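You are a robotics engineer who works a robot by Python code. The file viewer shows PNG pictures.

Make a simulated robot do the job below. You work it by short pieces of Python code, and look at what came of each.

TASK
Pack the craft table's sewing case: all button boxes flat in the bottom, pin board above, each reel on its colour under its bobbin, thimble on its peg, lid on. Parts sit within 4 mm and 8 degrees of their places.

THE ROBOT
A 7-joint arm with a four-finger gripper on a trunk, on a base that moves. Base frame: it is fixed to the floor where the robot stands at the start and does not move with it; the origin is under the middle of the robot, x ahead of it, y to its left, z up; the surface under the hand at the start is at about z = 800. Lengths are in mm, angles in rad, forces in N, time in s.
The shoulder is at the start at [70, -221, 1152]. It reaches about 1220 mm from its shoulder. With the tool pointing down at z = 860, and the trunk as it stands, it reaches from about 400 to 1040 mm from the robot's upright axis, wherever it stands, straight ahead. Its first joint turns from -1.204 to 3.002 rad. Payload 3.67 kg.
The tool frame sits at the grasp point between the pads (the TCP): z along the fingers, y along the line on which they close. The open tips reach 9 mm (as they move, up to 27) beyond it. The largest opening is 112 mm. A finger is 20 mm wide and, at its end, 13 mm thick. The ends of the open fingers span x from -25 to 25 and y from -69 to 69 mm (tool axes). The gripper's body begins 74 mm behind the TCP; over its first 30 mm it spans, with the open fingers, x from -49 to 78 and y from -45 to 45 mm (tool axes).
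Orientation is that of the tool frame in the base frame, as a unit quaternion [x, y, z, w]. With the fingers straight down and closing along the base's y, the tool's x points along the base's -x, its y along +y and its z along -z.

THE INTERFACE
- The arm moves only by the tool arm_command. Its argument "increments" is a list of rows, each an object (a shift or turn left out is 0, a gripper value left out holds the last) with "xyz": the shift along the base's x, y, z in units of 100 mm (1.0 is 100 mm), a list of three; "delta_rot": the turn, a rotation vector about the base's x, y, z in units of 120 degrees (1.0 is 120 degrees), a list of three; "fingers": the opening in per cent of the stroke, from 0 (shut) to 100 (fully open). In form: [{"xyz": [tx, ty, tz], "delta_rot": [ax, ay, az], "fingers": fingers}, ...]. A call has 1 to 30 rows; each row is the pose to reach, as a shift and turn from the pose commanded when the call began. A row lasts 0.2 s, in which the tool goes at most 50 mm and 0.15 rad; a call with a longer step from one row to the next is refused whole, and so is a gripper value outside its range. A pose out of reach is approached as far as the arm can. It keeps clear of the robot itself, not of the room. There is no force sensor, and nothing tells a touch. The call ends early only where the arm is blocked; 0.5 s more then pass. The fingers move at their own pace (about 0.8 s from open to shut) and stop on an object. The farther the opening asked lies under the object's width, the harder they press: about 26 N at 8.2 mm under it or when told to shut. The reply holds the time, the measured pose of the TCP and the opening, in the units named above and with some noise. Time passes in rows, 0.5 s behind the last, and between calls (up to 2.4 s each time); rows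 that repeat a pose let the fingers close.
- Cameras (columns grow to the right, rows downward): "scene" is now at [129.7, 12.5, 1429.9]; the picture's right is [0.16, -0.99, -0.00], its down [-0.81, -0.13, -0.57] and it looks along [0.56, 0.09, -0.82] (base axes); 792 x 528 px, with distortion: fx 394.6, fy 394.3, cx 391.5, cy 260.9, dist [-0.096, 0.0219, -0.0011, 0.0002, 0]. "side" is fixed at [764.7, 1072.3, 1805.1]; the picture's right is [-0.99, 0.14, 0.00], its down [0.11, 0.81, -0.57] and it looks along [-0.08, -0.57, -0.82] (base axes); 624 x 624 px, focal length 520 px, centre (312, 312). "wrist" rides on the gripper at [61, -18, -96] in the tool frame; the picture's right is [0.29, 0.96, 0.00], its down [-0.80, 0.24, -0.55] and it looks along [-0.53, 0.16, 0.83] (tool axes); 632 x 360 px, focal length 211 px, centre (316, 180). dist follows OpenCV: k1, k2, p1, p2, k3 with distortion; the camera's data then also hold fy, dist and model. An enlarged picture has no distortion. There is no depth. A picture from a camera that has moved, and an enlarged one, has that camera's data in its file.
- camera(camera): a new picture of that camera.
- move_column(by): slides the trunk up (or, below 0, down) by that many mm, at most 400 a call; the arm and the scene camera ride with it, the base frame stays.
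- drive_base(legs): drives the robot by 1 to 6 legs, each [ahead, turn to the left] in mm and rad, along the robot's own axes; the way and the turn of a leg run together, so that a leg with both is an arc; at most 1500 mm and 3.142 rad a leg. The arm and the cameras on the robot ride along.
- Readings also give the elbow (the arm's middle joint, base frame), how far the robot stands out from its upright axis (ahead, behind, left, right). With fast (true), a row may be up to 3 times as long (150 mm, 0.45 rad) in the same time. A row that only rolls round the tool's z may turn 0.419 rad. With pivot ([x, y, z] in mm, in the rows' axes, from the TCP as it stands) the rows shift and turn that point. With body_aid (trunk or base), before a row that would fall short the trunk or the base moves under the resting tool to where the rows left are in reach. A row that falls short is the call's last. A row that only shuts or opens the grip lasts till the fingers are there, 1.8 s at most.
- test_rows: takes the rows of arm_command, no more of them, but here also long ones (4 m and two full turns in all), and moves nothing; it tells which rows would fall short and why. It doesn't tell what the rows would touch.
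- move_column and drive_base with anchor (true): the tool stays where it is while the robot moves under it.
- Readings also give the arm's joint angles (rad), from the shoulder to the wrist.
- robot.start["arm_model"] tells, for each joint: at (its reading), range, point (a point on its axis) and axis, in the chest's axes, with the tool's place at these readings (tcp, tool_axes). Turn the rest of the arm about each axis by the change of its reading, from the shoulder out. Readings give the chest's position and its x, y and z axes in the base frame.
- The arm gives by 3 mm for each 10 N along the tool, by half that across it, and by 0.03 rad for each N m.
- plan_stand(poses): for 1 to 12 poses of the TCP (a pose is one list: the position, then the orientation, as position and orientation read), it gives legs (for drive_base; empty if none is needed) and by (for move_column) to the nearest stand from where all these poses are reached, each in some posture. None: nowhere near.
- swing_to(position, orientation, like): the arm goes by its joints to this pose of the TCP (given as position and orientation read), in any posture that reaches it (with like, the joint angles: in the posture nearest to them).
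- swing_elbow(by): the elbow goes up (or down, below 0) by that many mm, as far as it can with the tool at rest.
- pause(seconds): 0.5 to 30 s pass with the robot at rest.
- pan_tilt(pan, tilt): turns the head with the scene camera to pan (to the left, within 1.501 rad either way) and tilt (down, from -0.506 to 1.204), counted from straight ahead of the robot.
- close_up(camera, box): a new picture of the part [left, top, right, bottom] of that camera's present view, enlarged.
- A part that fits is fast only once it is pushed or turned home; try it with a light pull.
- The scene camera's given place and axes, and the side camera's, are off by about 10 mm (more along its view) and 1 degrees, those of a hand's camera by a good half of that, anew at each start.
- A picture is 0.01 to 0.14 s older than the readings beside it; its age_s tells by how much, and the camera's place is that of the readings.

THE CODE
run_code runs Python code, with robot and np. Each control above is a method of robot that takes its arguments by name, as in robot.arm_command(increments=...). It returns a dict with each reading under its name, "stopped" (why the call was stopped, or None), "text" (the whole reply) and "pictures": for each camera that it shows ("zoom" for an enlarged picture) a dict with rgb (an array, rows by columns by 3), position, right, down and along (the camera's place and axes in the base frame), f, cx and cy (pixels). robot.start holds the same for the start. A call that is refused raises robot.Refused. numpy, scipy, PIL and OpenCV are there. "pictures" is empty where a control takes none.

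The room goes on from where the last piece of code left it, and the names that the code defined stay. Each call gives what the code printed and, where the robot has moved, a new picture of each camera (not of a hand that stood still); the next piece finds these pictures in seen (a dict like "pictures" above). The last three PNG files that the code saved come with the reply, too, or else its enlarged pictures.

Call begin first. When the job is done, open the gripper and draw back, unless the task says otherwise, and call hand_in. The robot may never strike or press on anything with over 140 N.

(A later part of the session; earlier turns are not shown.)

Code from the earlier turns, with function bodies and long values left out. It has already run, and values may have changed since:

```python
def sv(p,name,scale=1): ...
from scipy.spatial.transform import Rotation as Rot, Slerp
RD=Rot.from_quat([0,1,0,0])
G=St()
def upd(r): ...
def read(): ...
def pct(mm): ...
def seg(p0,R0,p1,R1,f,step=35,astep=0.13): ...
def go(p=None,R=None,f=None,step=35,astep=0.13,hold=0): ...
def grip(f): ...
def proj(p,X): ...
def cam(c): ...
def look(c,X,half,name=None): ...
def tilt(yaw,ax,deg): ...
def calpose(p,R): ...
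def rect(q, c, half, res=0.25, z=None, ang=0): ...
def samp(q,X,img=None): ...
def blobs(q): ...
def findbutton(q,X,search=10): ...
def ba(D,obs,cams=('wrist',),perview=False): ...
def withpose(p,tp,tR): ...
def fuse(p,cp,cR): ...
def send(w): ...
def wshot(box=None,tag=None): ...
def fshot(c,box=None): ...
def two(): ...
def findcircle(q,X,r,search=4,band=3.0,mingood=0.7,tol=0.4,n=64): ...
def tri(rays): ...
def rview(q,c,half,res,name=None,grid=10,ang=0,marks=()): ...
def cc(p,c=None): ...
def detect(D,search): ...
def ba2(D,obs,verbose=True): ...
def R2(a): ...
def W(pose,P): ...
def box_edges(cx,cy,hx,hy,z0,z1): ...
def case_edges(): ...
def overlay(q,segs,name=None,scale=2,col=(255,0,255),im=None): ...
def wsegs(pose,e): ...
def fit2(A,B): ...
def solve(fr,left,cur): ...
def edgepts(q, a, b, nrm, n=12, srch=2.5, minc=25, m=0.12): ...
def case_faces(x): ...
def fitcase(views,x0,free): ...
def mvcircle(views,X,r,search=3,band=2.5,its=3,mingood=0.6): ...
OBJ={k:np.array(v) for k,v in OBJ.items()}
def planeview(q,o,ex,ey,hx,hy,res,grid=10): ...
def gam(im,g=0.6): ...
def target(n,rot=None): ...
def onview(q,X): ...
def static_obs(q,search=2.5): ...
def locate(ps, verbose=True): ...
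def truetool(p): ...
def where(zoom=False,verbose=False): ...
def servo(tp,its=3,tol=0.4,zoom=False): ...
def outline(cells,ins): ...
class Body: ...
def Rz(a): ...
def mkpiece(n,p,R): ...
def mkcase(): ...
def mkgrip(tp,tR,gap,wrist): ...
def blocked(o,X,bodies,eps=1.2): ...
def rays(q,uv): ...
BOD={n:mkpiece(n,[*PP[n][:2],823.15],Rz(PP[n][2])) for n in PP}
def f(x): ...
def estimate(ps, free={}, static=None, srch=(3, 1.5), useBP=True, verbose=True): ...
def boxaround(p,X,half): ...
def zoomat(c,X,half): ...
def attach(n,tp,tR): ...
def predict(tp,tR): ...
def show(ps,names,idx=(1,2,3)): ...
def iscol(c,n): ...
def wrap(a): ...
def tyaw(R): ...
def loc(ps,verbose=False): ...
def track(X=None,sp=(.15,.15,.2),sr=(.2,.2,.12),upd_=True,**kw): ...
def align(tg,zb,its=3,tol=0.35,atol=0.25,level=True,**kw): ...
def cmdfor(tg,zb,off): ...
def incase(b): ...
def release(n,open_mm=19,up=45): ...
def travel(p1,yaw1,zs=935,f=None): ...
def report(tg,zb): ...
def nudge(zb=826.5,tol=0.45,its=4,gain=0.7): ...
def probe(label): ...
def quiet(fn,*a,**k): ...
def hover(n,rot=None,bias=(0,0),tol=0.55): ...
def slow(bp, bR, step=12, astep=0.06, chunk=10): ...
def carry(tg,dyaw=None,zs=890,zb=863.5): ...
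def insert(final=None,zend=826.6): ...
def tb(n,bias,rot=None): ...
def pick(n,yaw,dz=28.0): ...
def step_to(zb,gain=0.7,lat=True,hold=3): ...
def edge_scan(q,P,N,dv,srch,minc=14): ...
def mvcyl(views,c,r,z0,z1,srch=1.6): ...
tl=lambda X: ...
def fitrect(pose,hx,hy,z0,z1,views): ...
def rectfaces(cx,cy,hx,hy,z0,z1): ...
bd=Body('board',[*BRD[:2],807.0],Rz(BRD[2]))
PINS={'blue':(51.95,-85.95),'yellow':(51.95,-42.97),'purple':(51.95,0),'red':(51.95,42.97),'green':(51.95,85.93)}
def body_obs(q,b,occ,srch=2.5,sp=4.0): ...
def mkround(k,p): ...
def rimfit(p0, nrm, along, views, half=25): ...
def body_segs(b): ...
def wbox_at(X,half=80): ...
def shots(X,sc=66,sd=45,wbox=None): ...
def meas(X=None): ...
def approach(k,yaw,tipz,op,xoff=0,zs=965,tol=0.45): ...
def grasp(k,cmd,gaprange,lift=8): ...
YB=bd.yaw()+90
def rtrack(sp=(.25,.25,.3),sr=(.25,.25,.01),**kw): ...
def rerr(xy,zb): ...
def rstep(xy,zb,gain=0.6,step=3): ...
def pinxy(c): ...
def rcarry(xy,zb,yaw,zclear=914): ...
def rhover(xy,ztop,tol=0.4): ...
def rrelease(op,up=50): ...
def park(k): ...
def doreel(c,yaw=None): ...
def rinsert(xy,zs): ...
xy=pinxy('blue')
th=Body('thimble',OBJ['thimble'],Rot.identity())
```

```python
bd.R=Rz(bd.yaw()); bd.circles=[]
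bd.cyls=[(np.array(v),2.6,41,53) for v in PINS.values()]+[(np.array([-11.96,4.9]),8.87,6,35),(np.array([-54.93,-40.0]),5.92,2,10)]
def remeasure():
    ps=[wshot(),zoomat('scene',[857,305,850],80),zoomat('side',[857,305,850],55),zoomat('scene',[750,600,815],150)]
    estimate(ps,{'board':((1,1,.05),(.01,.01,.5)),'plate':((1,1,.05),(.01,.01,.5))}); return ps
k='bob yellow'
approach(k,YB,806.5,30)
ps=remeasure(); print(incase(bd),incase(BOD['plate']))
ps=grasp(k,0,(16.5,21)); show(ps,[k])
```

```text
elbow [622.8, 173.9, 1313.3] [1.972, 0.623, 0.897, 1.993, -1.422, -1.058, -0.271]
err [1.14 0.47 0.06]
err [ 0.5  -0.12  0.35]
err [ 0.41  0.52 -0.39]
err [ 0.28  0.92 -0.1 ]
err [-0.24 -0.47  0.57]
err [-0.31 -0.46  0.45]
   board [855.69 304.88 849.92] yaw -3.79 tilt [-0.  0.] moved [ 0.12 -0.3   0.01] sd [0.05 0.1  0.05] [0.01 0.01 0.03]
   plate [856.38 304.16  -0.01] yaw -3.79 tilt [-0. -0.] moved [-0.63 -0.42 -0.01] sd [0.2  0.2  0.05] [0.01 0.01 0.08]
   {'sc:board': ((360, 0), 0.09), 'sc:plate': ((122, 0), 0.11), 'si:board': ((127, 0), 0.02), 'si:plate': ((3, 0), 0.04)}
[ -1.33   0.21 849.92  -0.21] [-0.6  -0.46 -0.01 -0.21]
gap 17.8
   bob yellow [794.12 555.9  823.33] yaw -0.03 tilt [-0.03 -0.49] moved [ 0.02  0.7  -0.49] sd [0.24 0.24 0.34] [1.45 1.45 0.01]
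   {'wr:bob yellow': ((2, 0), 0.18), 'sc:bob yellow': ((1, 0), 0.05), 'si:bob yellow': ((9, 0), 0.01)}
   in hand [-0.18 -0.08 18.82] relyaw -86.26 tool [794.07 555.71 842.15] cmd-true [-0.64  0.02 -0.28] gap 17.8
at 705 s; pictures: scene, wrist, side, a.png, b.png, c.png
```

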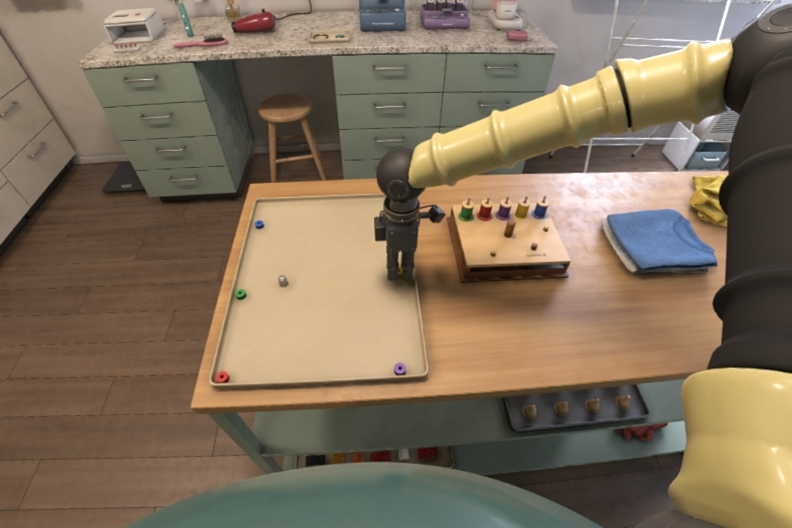

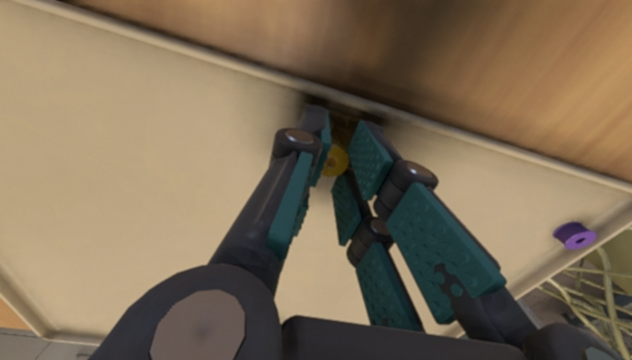

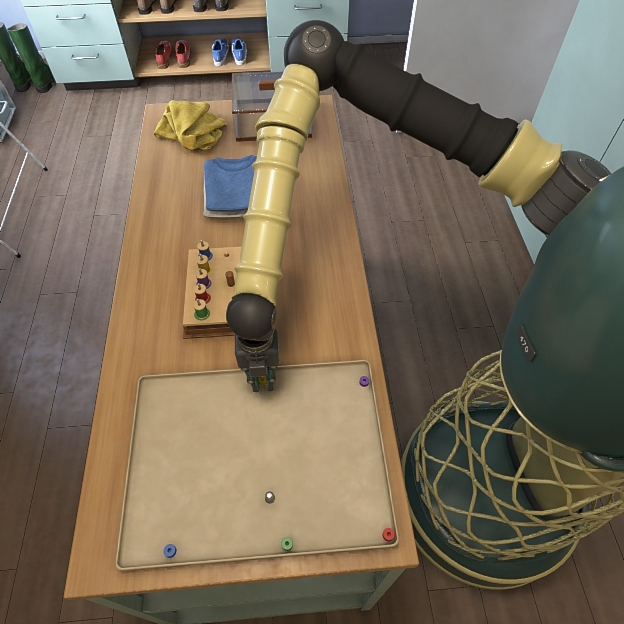

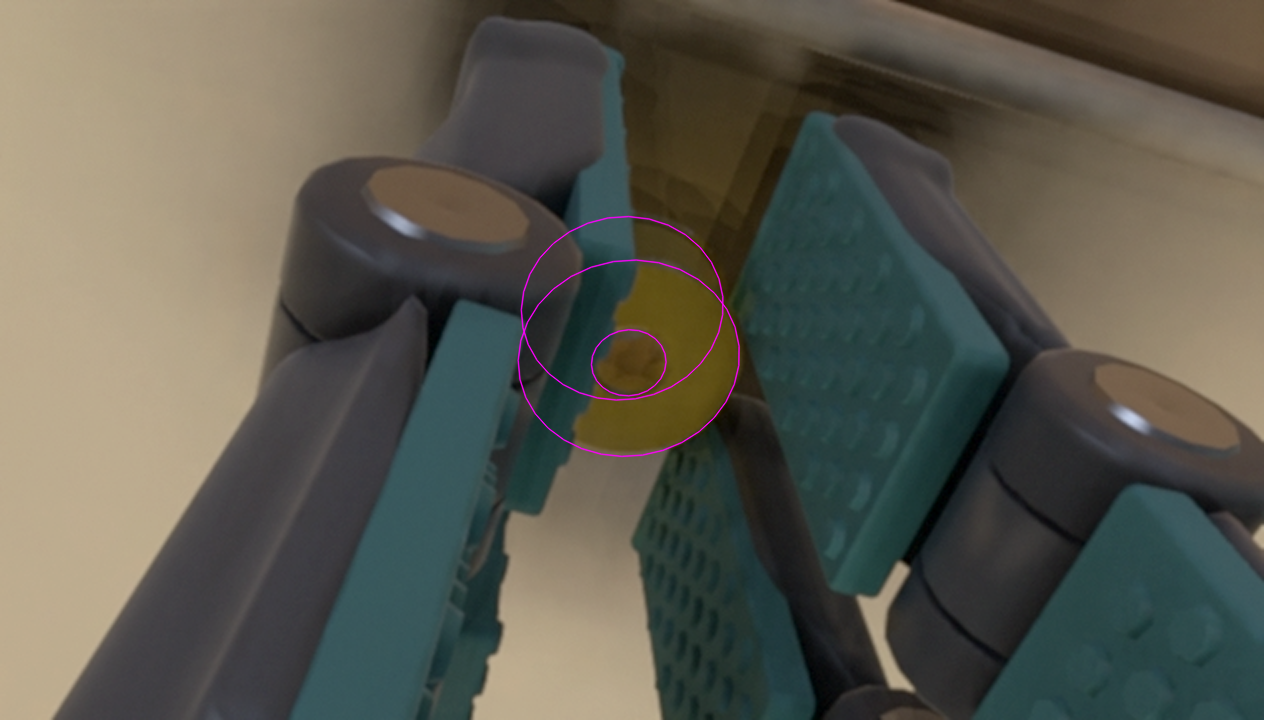

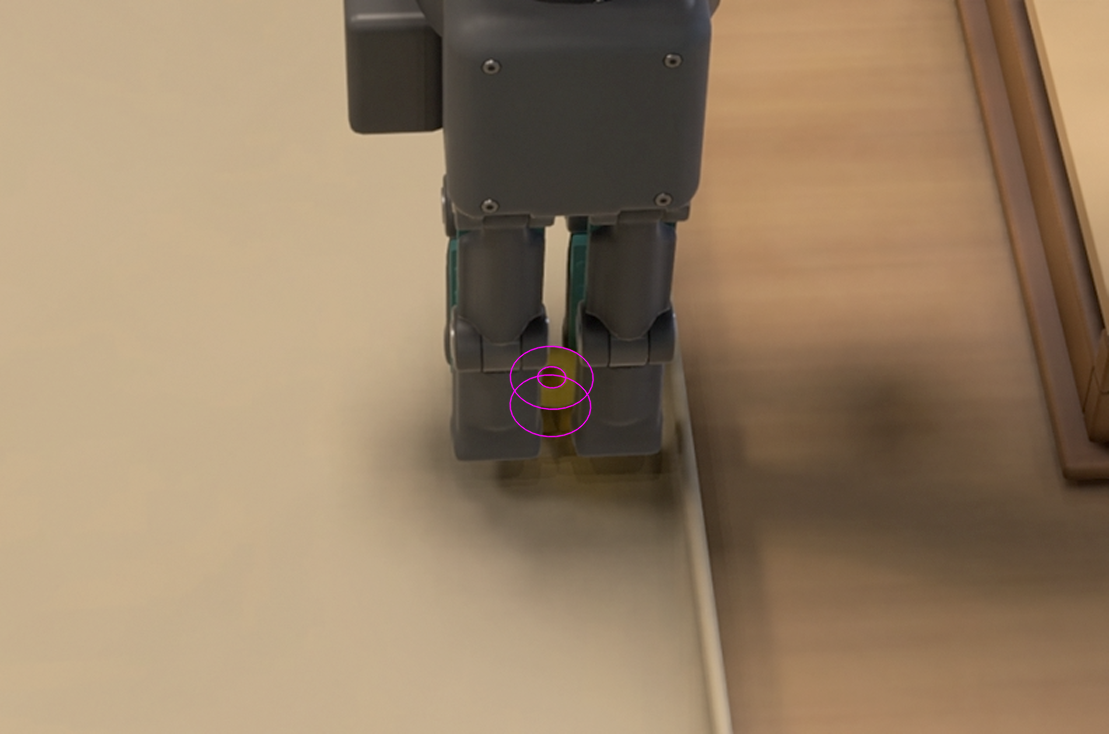

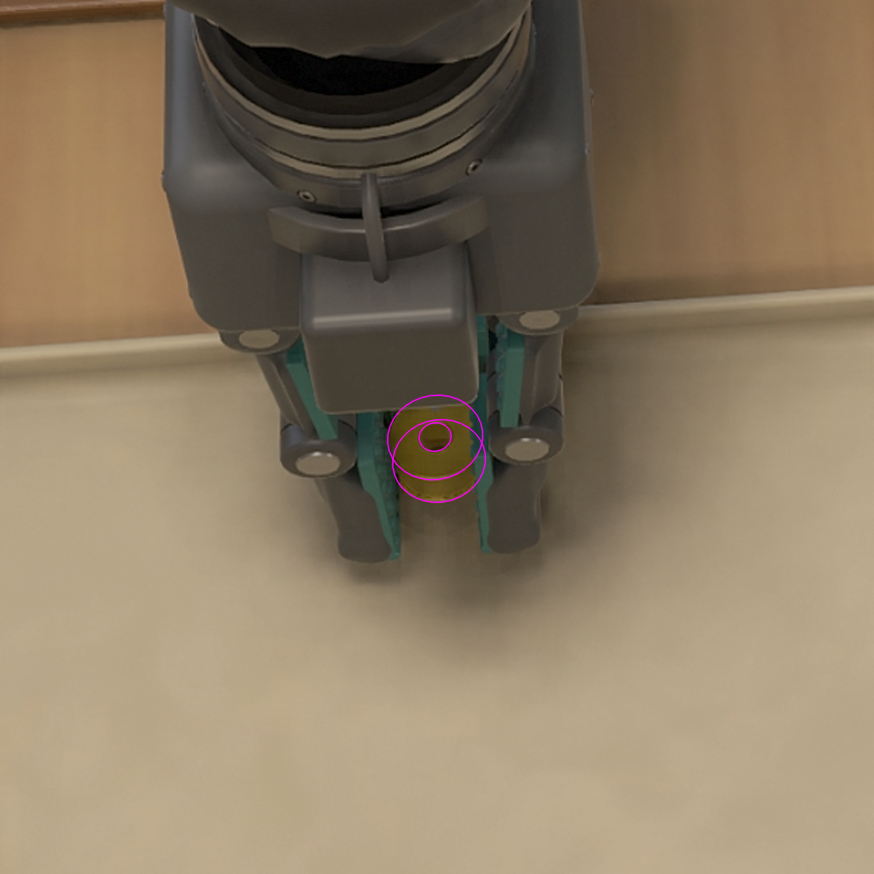

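```python
G.hR=RD.inv()*Rz(-YB); G.hp=np.array([0,0,18.7])
xy=pinxy('yellow'); rcarry(xy,912,YB); rhover(xy,906); show(G.ps,[k,'board'])
```

```text
gaps [17.8, 17.8]
gaps [17.8, 17.8]
gaps [17.8]
elbow [499.0, 34.1, 1296.1] [2.087, 0.972, 0.853, 1.676, -1.306, -1.278, -0.93]
 ERR [ 0.14  0.24 -0.16] tilt [ 0.15 -0.  ] hp [-0.22 -0.17 18.64] gap 17.8
 ERR [-0.16 -1.28 -0.33] tilt [ 0.16 -0.03] hp [-0.19 -0.35 18.42] gap 17.8
 ERR [-0.44 -0.12  0.28] tilt [ 0.17 -0.04] hp [-0.11 -0.21 18.58] gap 17.8
 ERR [ 0.03  0.26 -0.6 ] tilt [ 0.18 -0.09] hp [-0.08 -0.26 18.41] gap 17.8
   bob yellow [904.69 258.29 919.6 ] yaw 0.04 tilt [ 0.18 -0.09] moved [ 0.13 -0.04  0.18] sd [0.1  0.17 0.18] [0.25 0.25 0.01]
   {'wr:bob yellow': ((2, 0), 0.18), 'si:bob yellow': ((13, 1), 0.07)}
   in hand [-0.08 -0.26 18.41] relyaw -86.25 tool [904.48 258.21 938.01] cmd-true [-0.03 -0.43 -0.5 ] gap 17.8
at 721 s; pictures: scene, wrist, side, a.png, b.png, c.png
```

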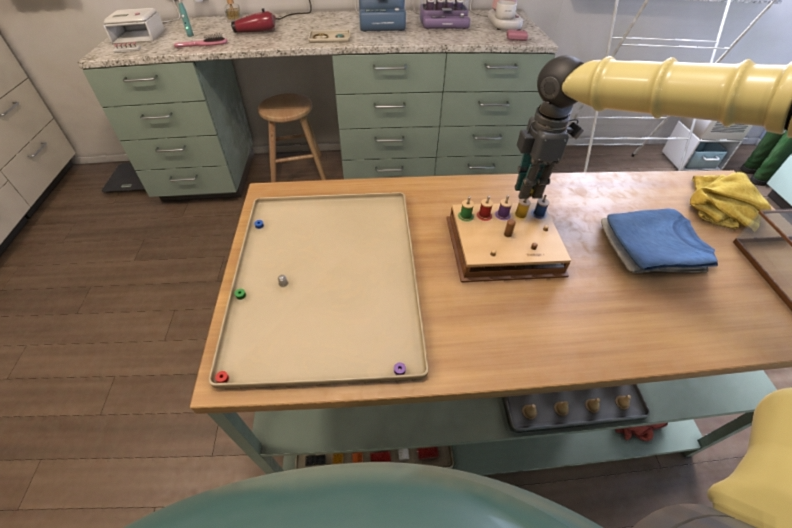

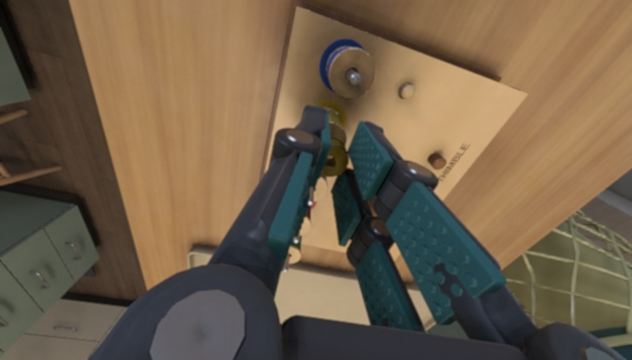

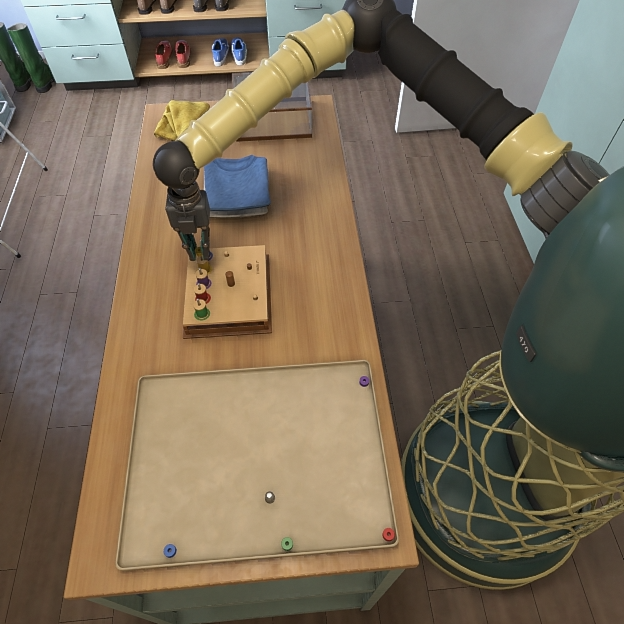

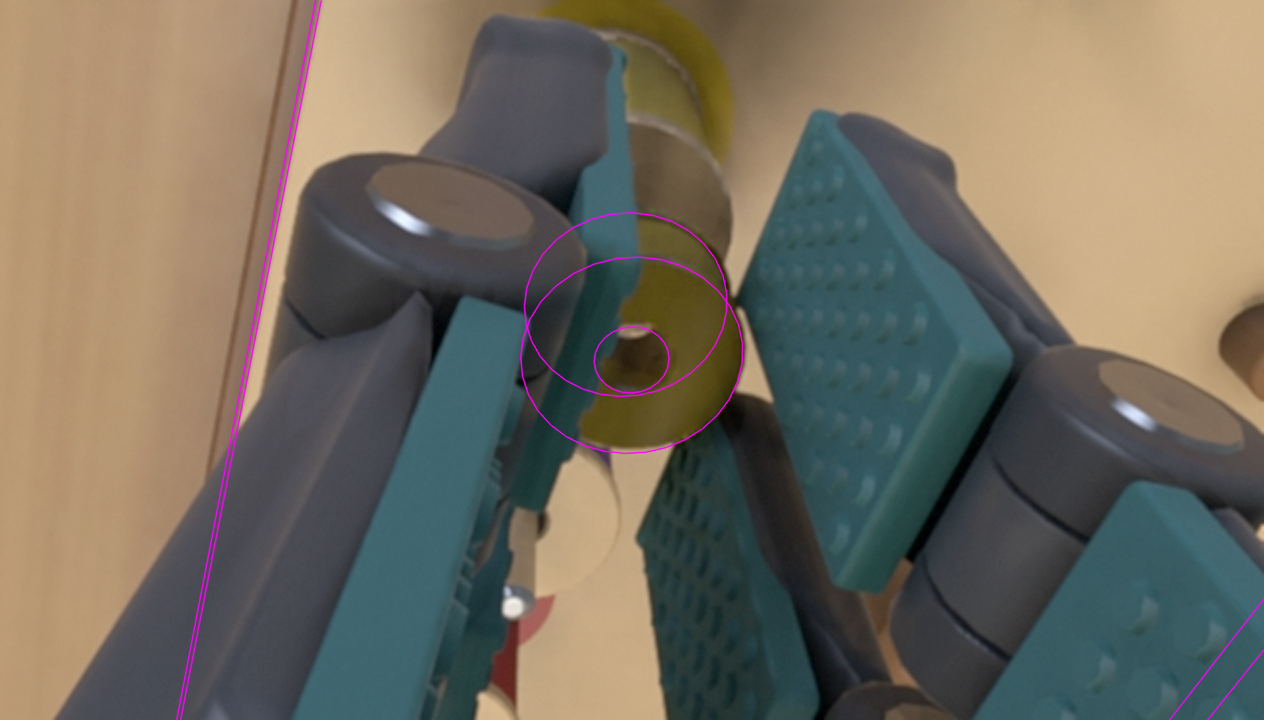

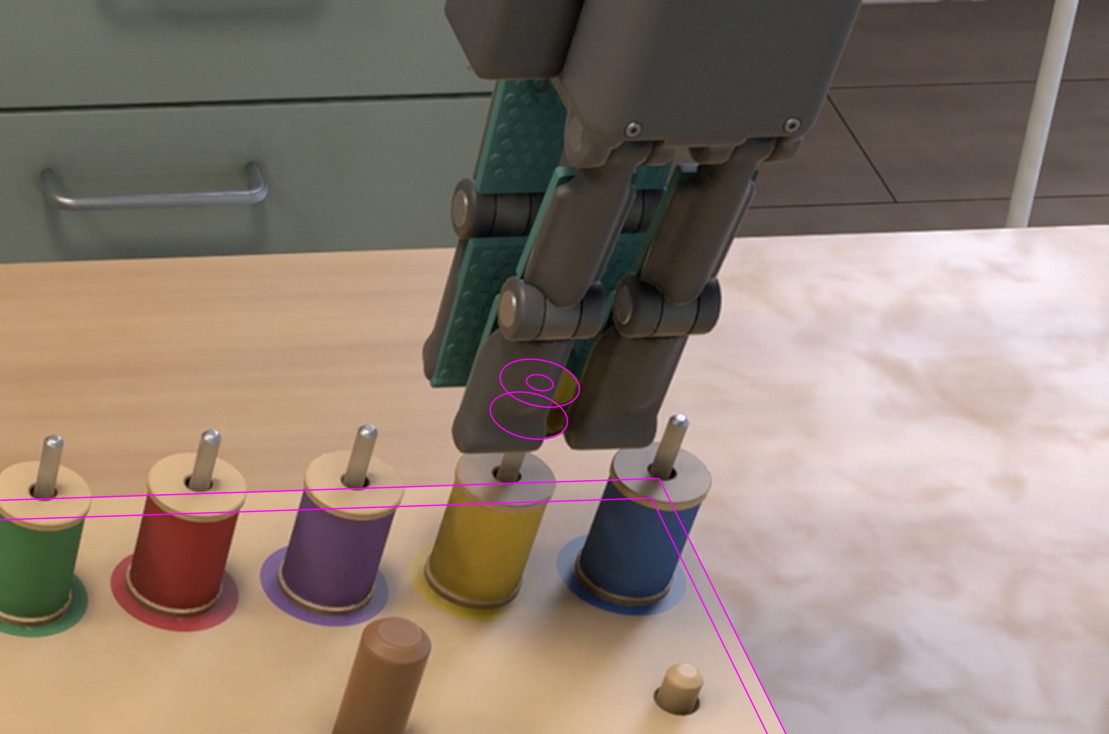

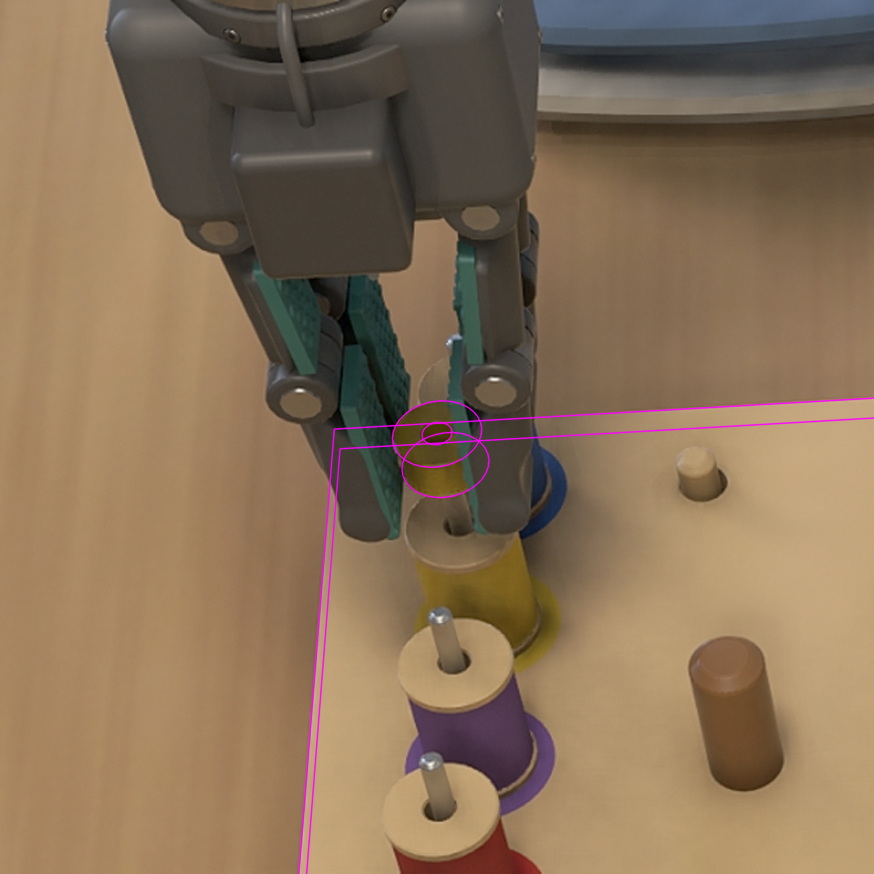

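```python
def brelease(op=28):
    k=G.held; grip(pct(op)); G.held=None
    go(G.cp+[0,0,22],step=5); go(G.cp+[0,0,25],step=12,hold=3)
    b=BOD[k]; b.R=Rot.identity(); ps=shots(b.p); estimate(ps,{k:((1,1,1),(.5,.5,.01)),'board':((.3,.3,.05),(.01,.01,.1))}); G.ps=ps
    print(k,'on board',bd.R.inv().apply(b.p-bd.p),'board',incase(bd))
if rinsert(xy,(902.5,896,889)): brelease(); show(G.ps,[k]); park(k)
else: show(G.ps,[k])
```

```text
ERR [0.17 0.35 0.39] tilt [ 0.2  -0.12] hp [-0.1  -0.04 18.7 ] gap 17.8
 ERR [ 0.28  0.71 -0.11] tilt [ 0.16 -0.07] hp [ 0.04 -0.18 18.45] gap 17.8
 ERR [-0.25  0.14 -0.73] tilt [ 0.2  -0.14] hp [-0.1  -0.08 18.68] gap 17.8
   bob yellow [904.58 258.72 899.42] yaw 0.00 tilt [0.4  0.37] moved [-0.4   0.32 -1.8 ] sd [0.08 0.13 0.14] [0.41 0.43 0.01]
   board [855.66 304.89 849.92] yaw -3.82 tilt [-0.  0.] moved [-0.03  0.01  0.  ] sd [0.05 0.11 0.05] [0.01 0.01 0.05]
   {'wr:board': ((103, 0), 0.12), 'wr:bob yellow': ((40, 2), 0.15), 'sc:board': ((88, 0), 0.01), 'sc:bob yellow': ((36, 1), 0.1), 'si:board': ((97, 0), 0.06), 'si:bob yellow': ((32, 1), 0.1)}
bob yellow on board [ 51.89 -42.81  49.5 ] board [ -1.36   0.22 849.92  -0.24]
at 730 s; pictures: scene, wrist, side, a.png, b.png, c.png
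```

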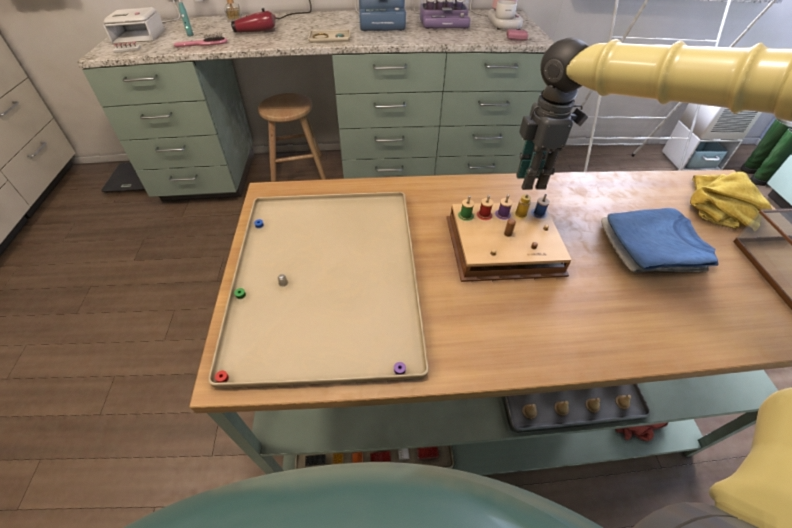

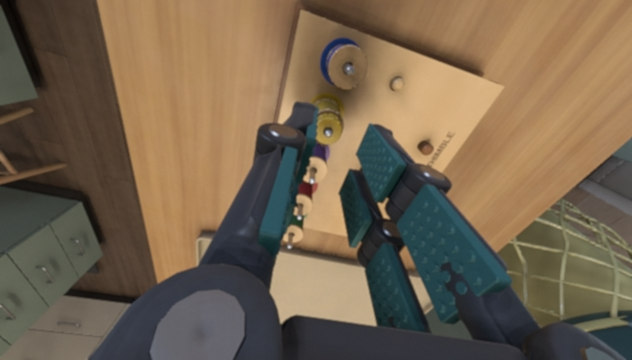

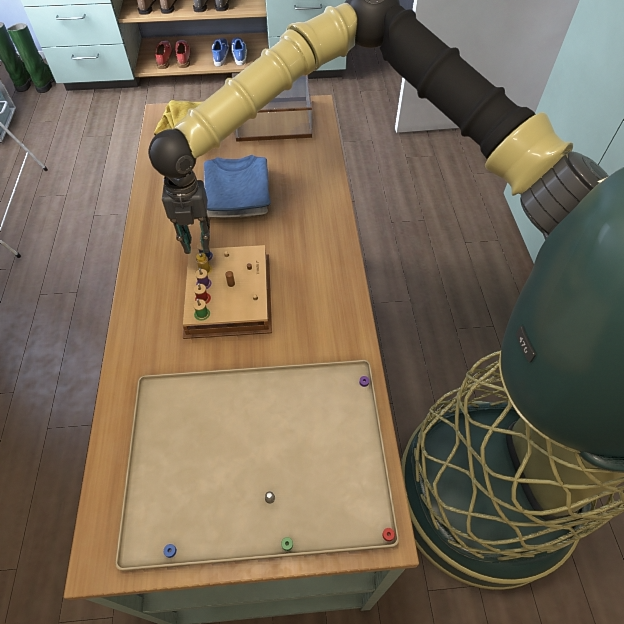

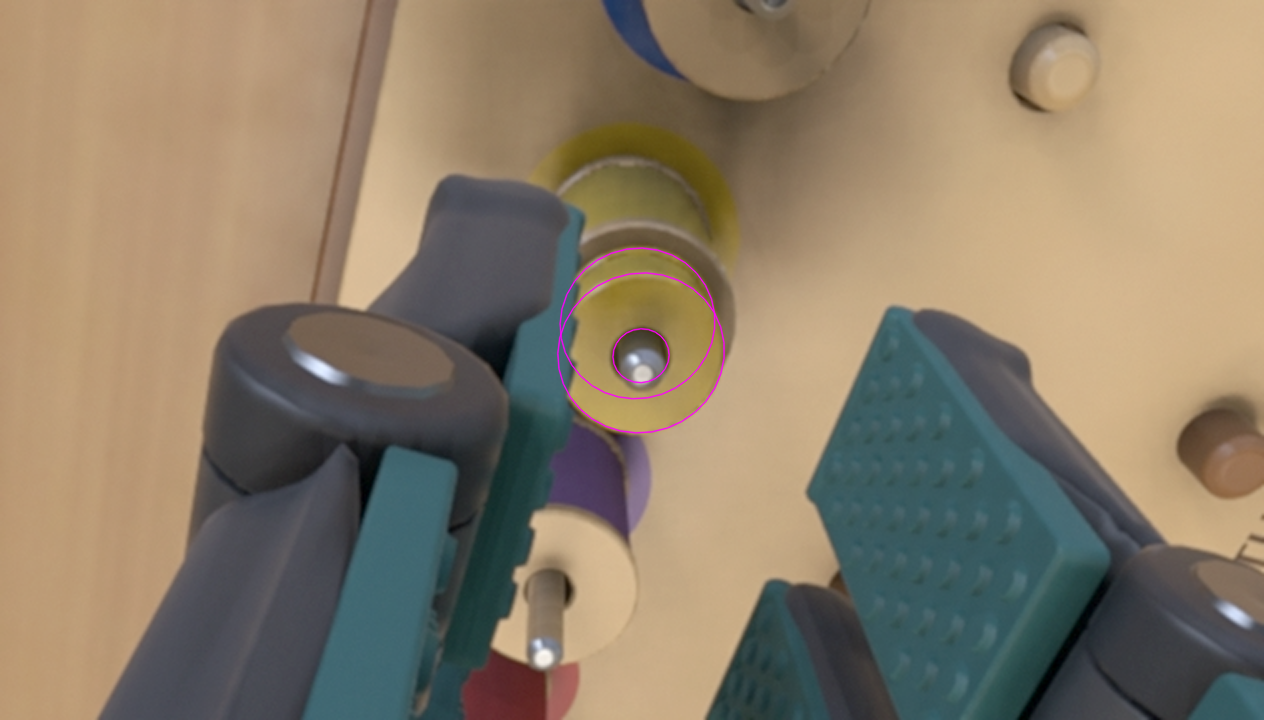

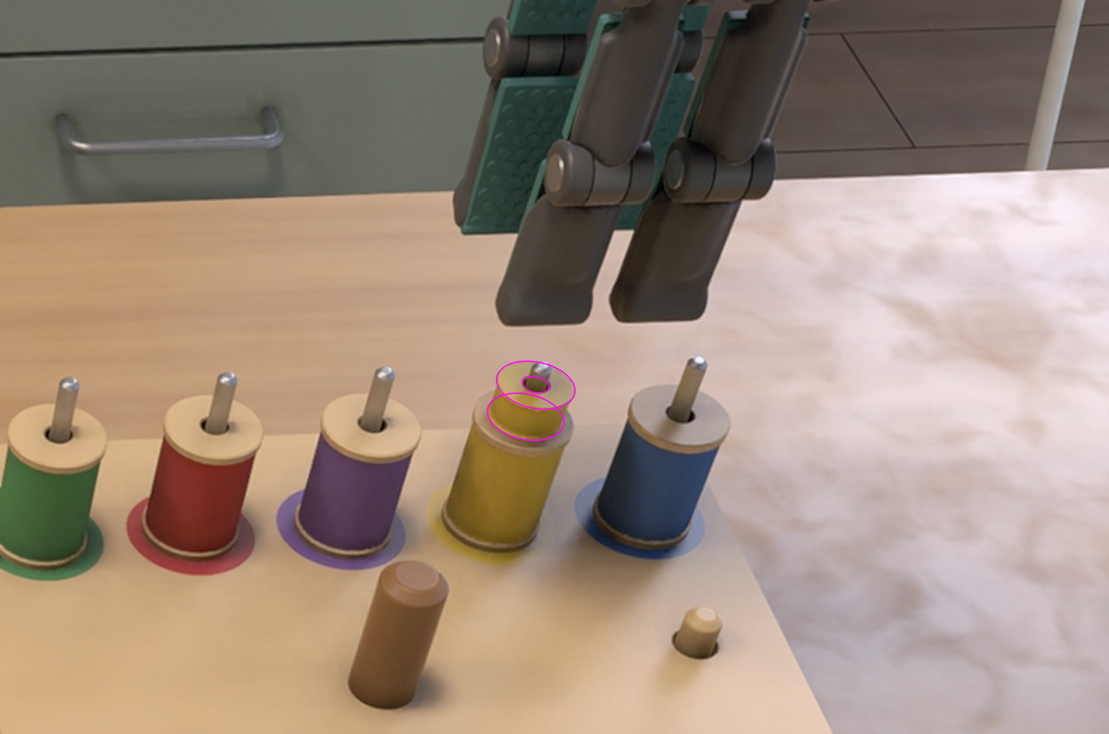

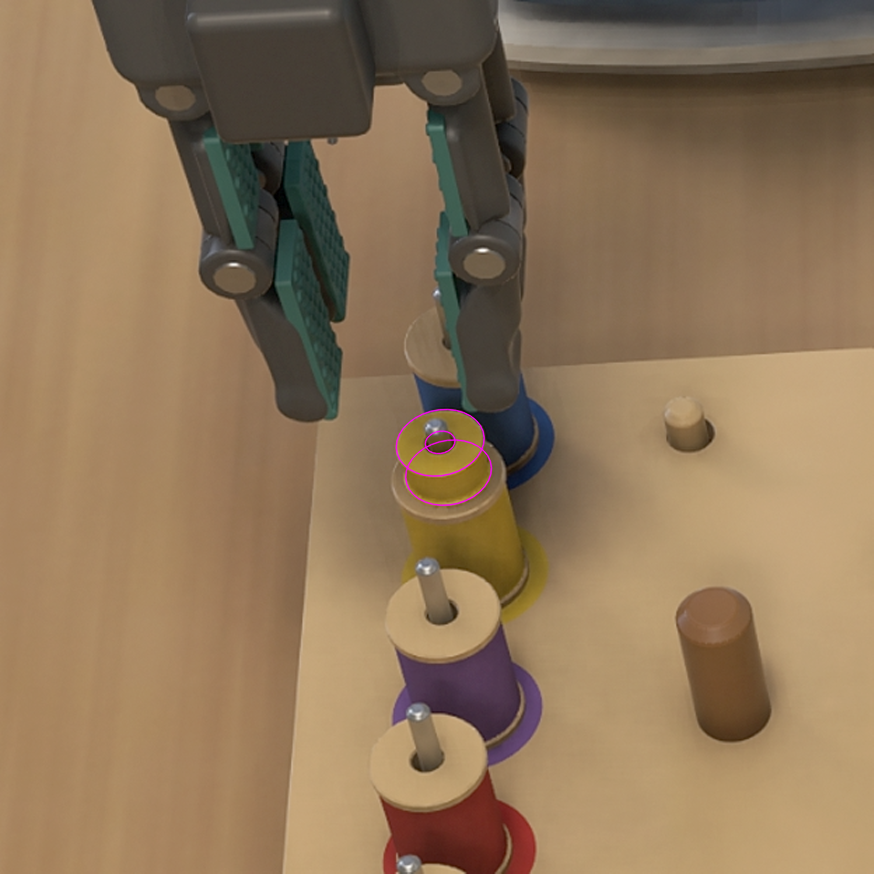

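```python
k='bob green'
v1=zoomat('side',OBJ[k],22); v2=zoomat('side',OBJ['bob blue'],22)
sv(np.hstack([rview(cc(v1),[*OBJ[k][:2],815],30,0.1,grid=5,ang=-4),rview(cc(v2),[*OBJ['bob blue'][:2],815],30,0.1,grid=5,ang=-4)]),'c.png')
approach(k,YB,806.5,30,xoff=-16)
ps=grasp(k,0,(18.5,22)); show(ps,[k],idx=(1,3))
```

```text
elbow [705.9, 449.0, 1310.1] [1.904, 0.065, 1.033, 1.702, -1.258, -1.04, -0.031]
err [-0.28 -0.04 -0.31]
err [-0.43  0.29  0.42]
gap 20.7
   bob green [781.14 884.19 824.13] yaw 0.05 tilt [-0.09 -0.02] moved [0. 0. 0.] sd [0.6 0.6 0.5] [1.5  1.5  0.01]
   {}
   in hand [-16.27  -0.    18.38] relyaw -86.22 tool [780.1  867.95 842.51] cmd-true [-0.82 -0.16 -0.54] gap 20.7
at 743 s; pictures: scene, wrist, side, c.png, a.png, b.png
```

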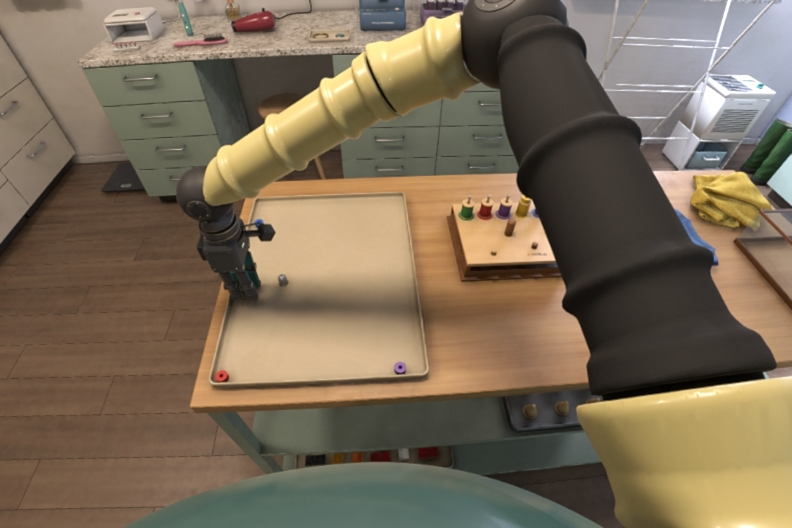

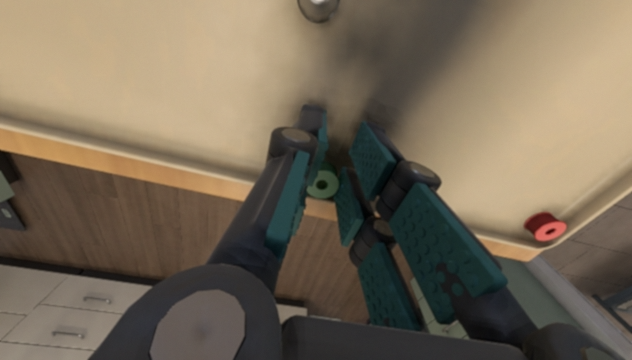

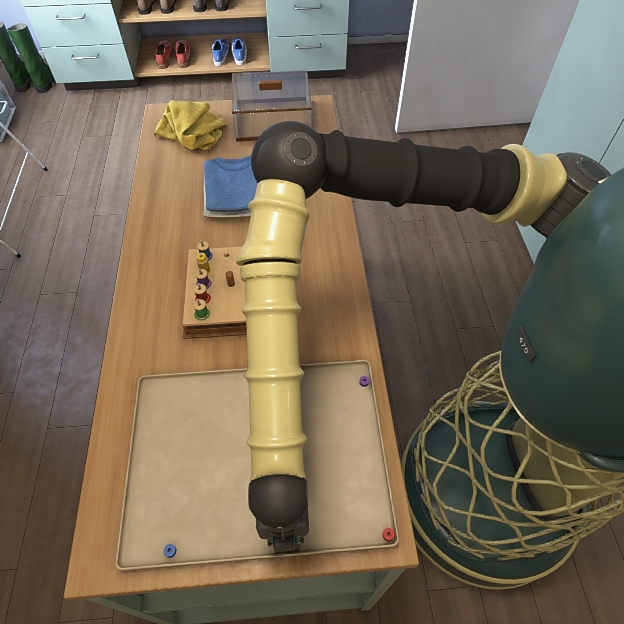

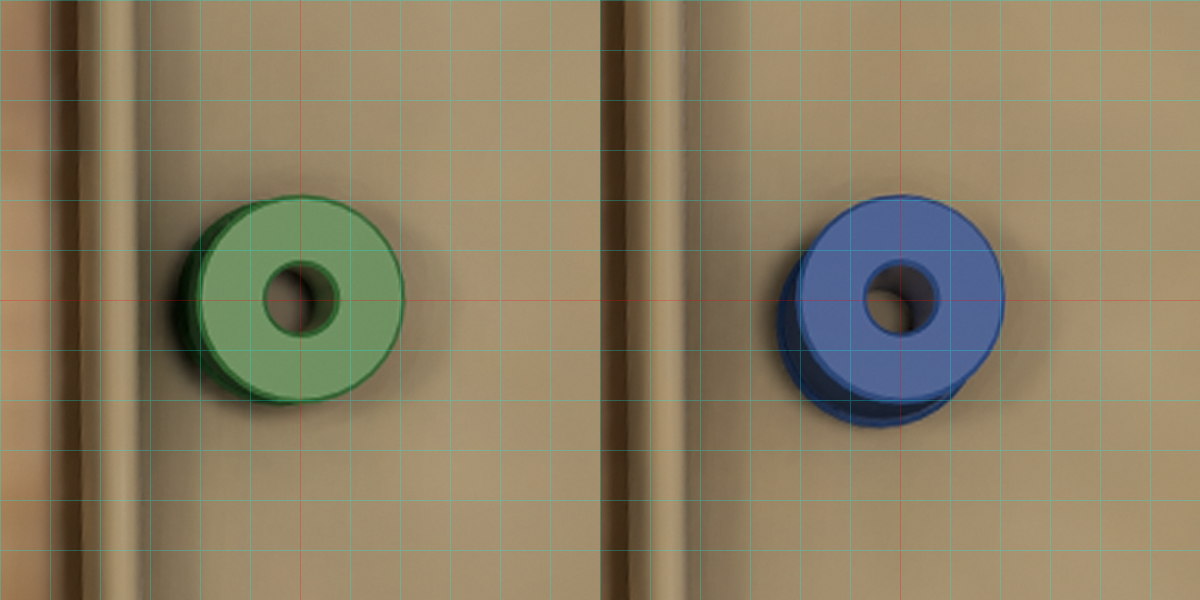

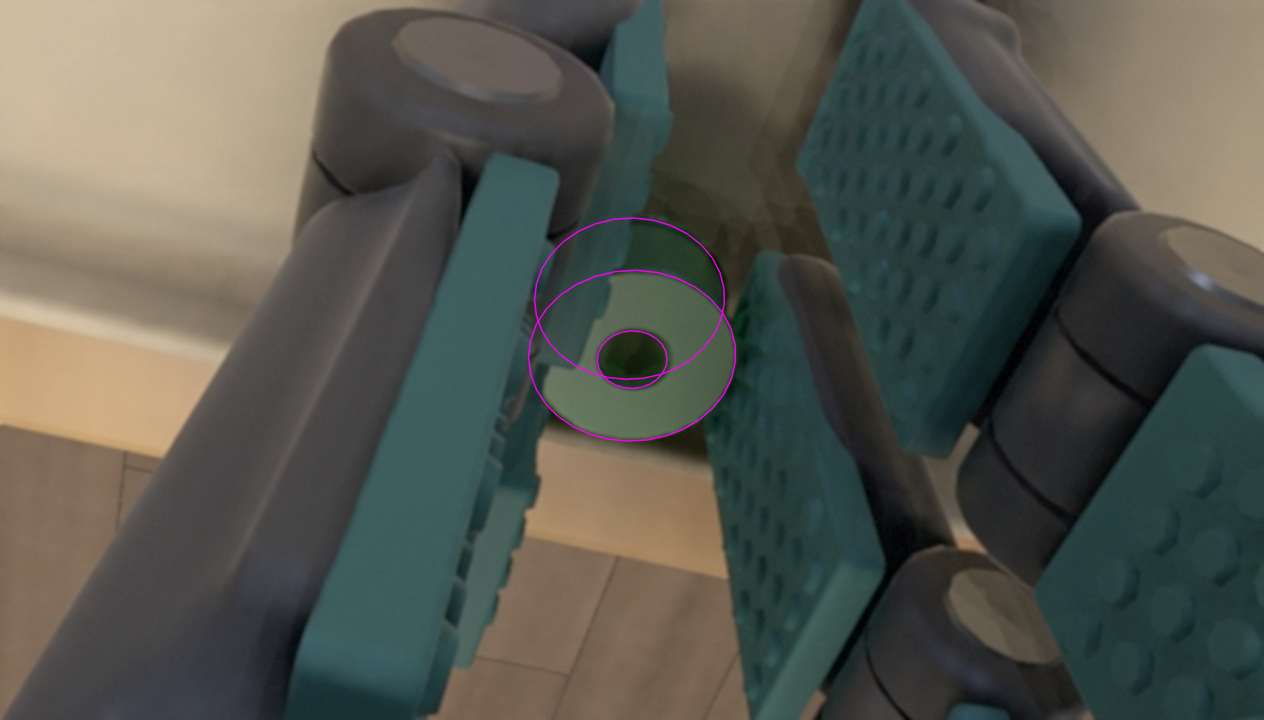

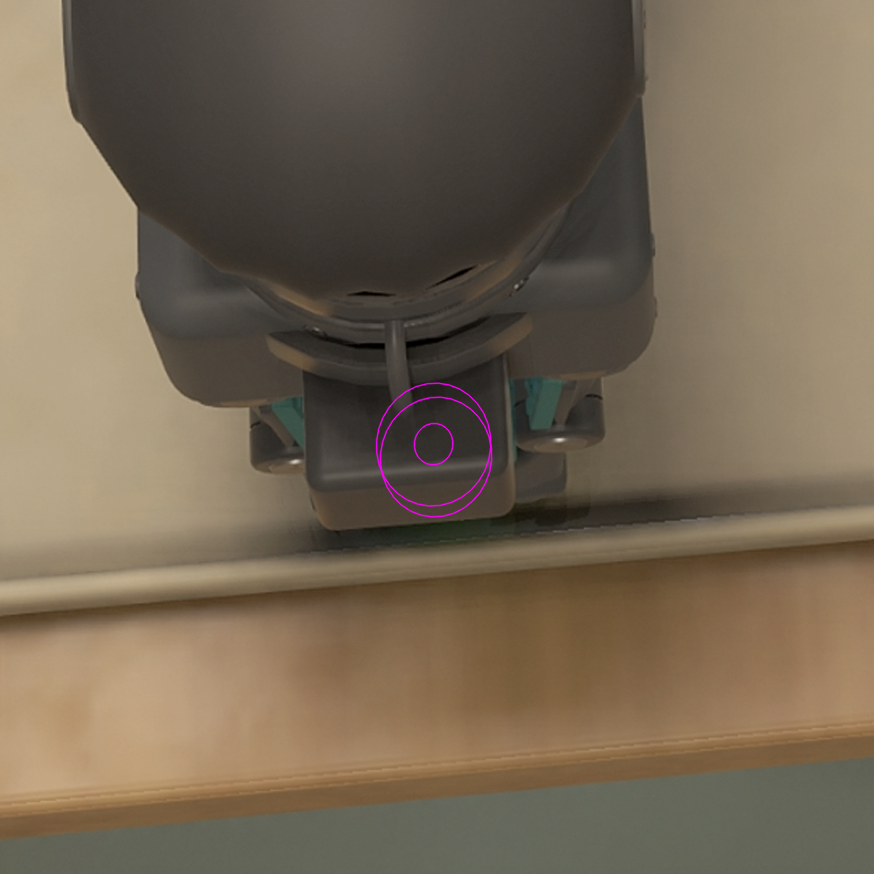

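```python
import inspect
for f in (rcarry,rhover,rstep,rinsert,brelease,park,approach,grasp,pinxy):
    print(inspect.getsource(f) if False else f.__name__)
G.hR=RD.inv()*Rz(-YB); xy=pinxy('green'); print(xy,k)
rcarry(xy,912,YB); rhover(xy,906)
```

```text
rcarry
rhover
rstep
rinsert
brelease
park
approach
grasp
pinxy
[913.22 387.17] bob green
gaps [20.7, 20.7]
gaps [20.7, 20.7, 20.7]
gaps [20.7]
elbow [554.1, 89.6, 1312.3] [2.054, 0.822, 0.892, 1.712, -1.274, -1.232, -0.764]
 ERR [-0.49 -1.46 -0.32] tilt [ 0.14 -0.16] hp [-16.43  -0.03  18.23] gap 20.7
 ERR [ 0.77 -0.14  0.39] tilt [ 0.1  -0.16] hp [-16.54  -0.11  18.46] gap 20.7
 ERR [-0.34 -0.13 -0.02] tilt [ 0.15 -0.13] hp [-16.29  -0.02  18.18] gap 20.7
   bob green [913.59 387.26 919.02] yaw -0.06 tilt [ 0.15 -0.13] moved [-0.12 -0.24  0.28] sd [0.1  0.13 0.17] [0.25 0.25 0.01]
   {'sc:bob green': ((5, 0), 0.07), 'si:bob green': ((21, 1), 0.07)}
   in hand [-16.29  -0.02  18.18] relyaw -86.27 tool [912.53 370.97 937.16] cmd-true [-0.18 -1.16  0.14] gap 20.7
at 760 s; pictures: scene, wrist, side, 1464_zoom.png, 1465_zoom.png, 1466_zoom.png
```

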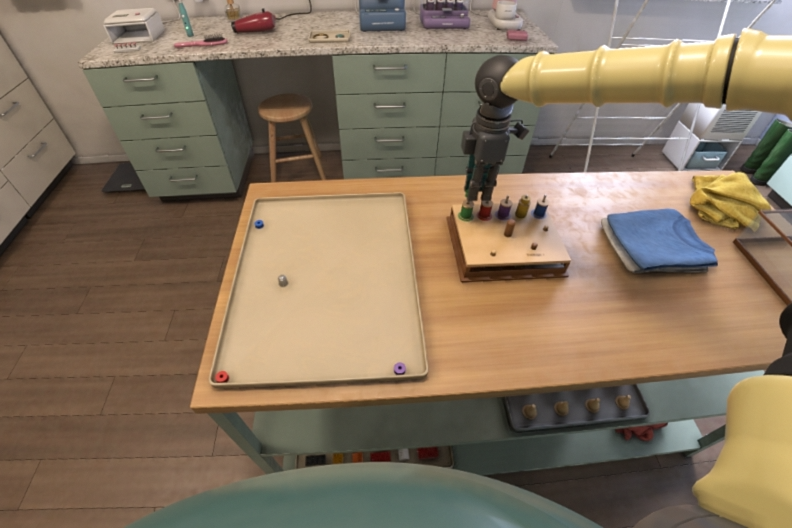

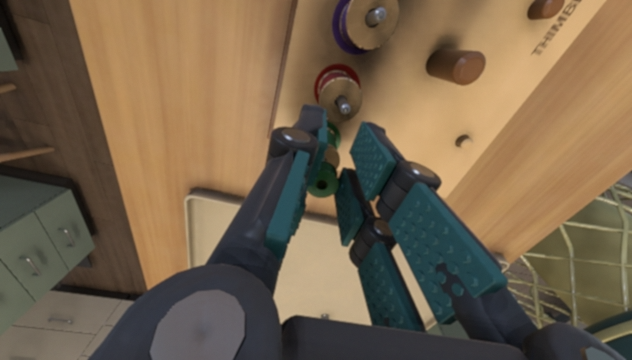

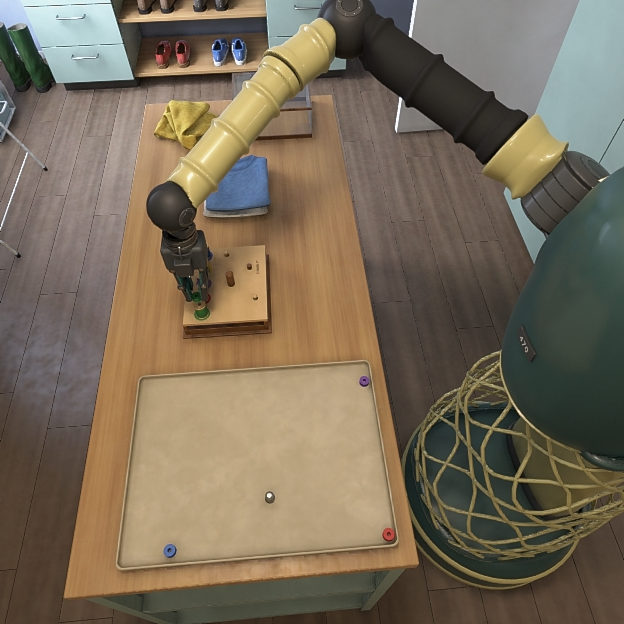

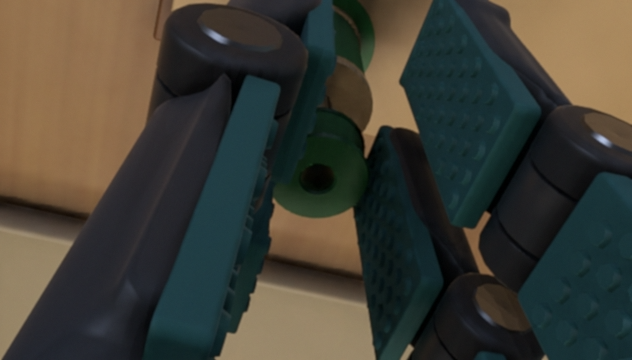

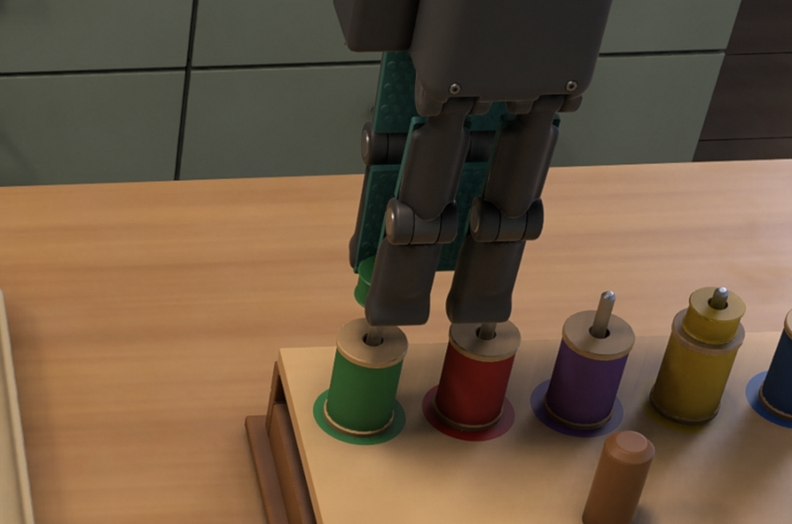

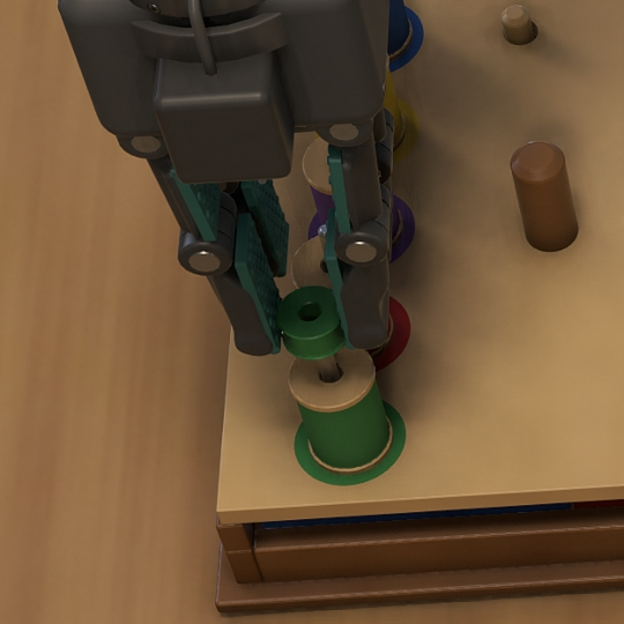

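```python
if rinsert(xy,(902.5,896,889)):
    brelease(); show(G.ps,[k]); park(k)
```

```text
ERR [-0.69 -0.35 -0.11] tilt [ 0.17 -0.12] hp [-16.35  -0.04  18.19] gap 20.7
 ERR [ 0.26 -0.23 -0.51] tilt [ 0.23 -0.09] hp [-16.2   -0.06  17.93] gap 20.7
 ERR [-0.47  0.29  0.6 ] tilt [ 0.19 -0.1 ] hp [-16.26  -0.04  17.96] gap 20.7
   bob green [914.18 386.93 899.27] yaw 0.00 tilt [-0.02 -0.21] moved [ 0.45  0.07 -0.62] sd [0.09 0.14 0.19] [0.46 0.44 0.01]
   board [855.87 304.51 849.92] yaw -3.91 tilt [0. 0.] moved [ 0.21 -0.37  0.  ] sd [0.07 0.1  0.05] [0.01 0.01 0.06]
   {'wr:board': ((98, 0), 0.14), 'sc:board': ((84, 0), 0.02), 'sc:bob green': ((38, 1), 0.09), 'si:board': ((78, 0), 0.07), 'si:bob green': ((38, 1), 0.09)}
bob green on board [52.55 86.19 49.36] board [ -1.13  -0.14 849.92  -0.33]
at 770 s; pictures: scene, wrist, side, a.png, b.png, c.png
```

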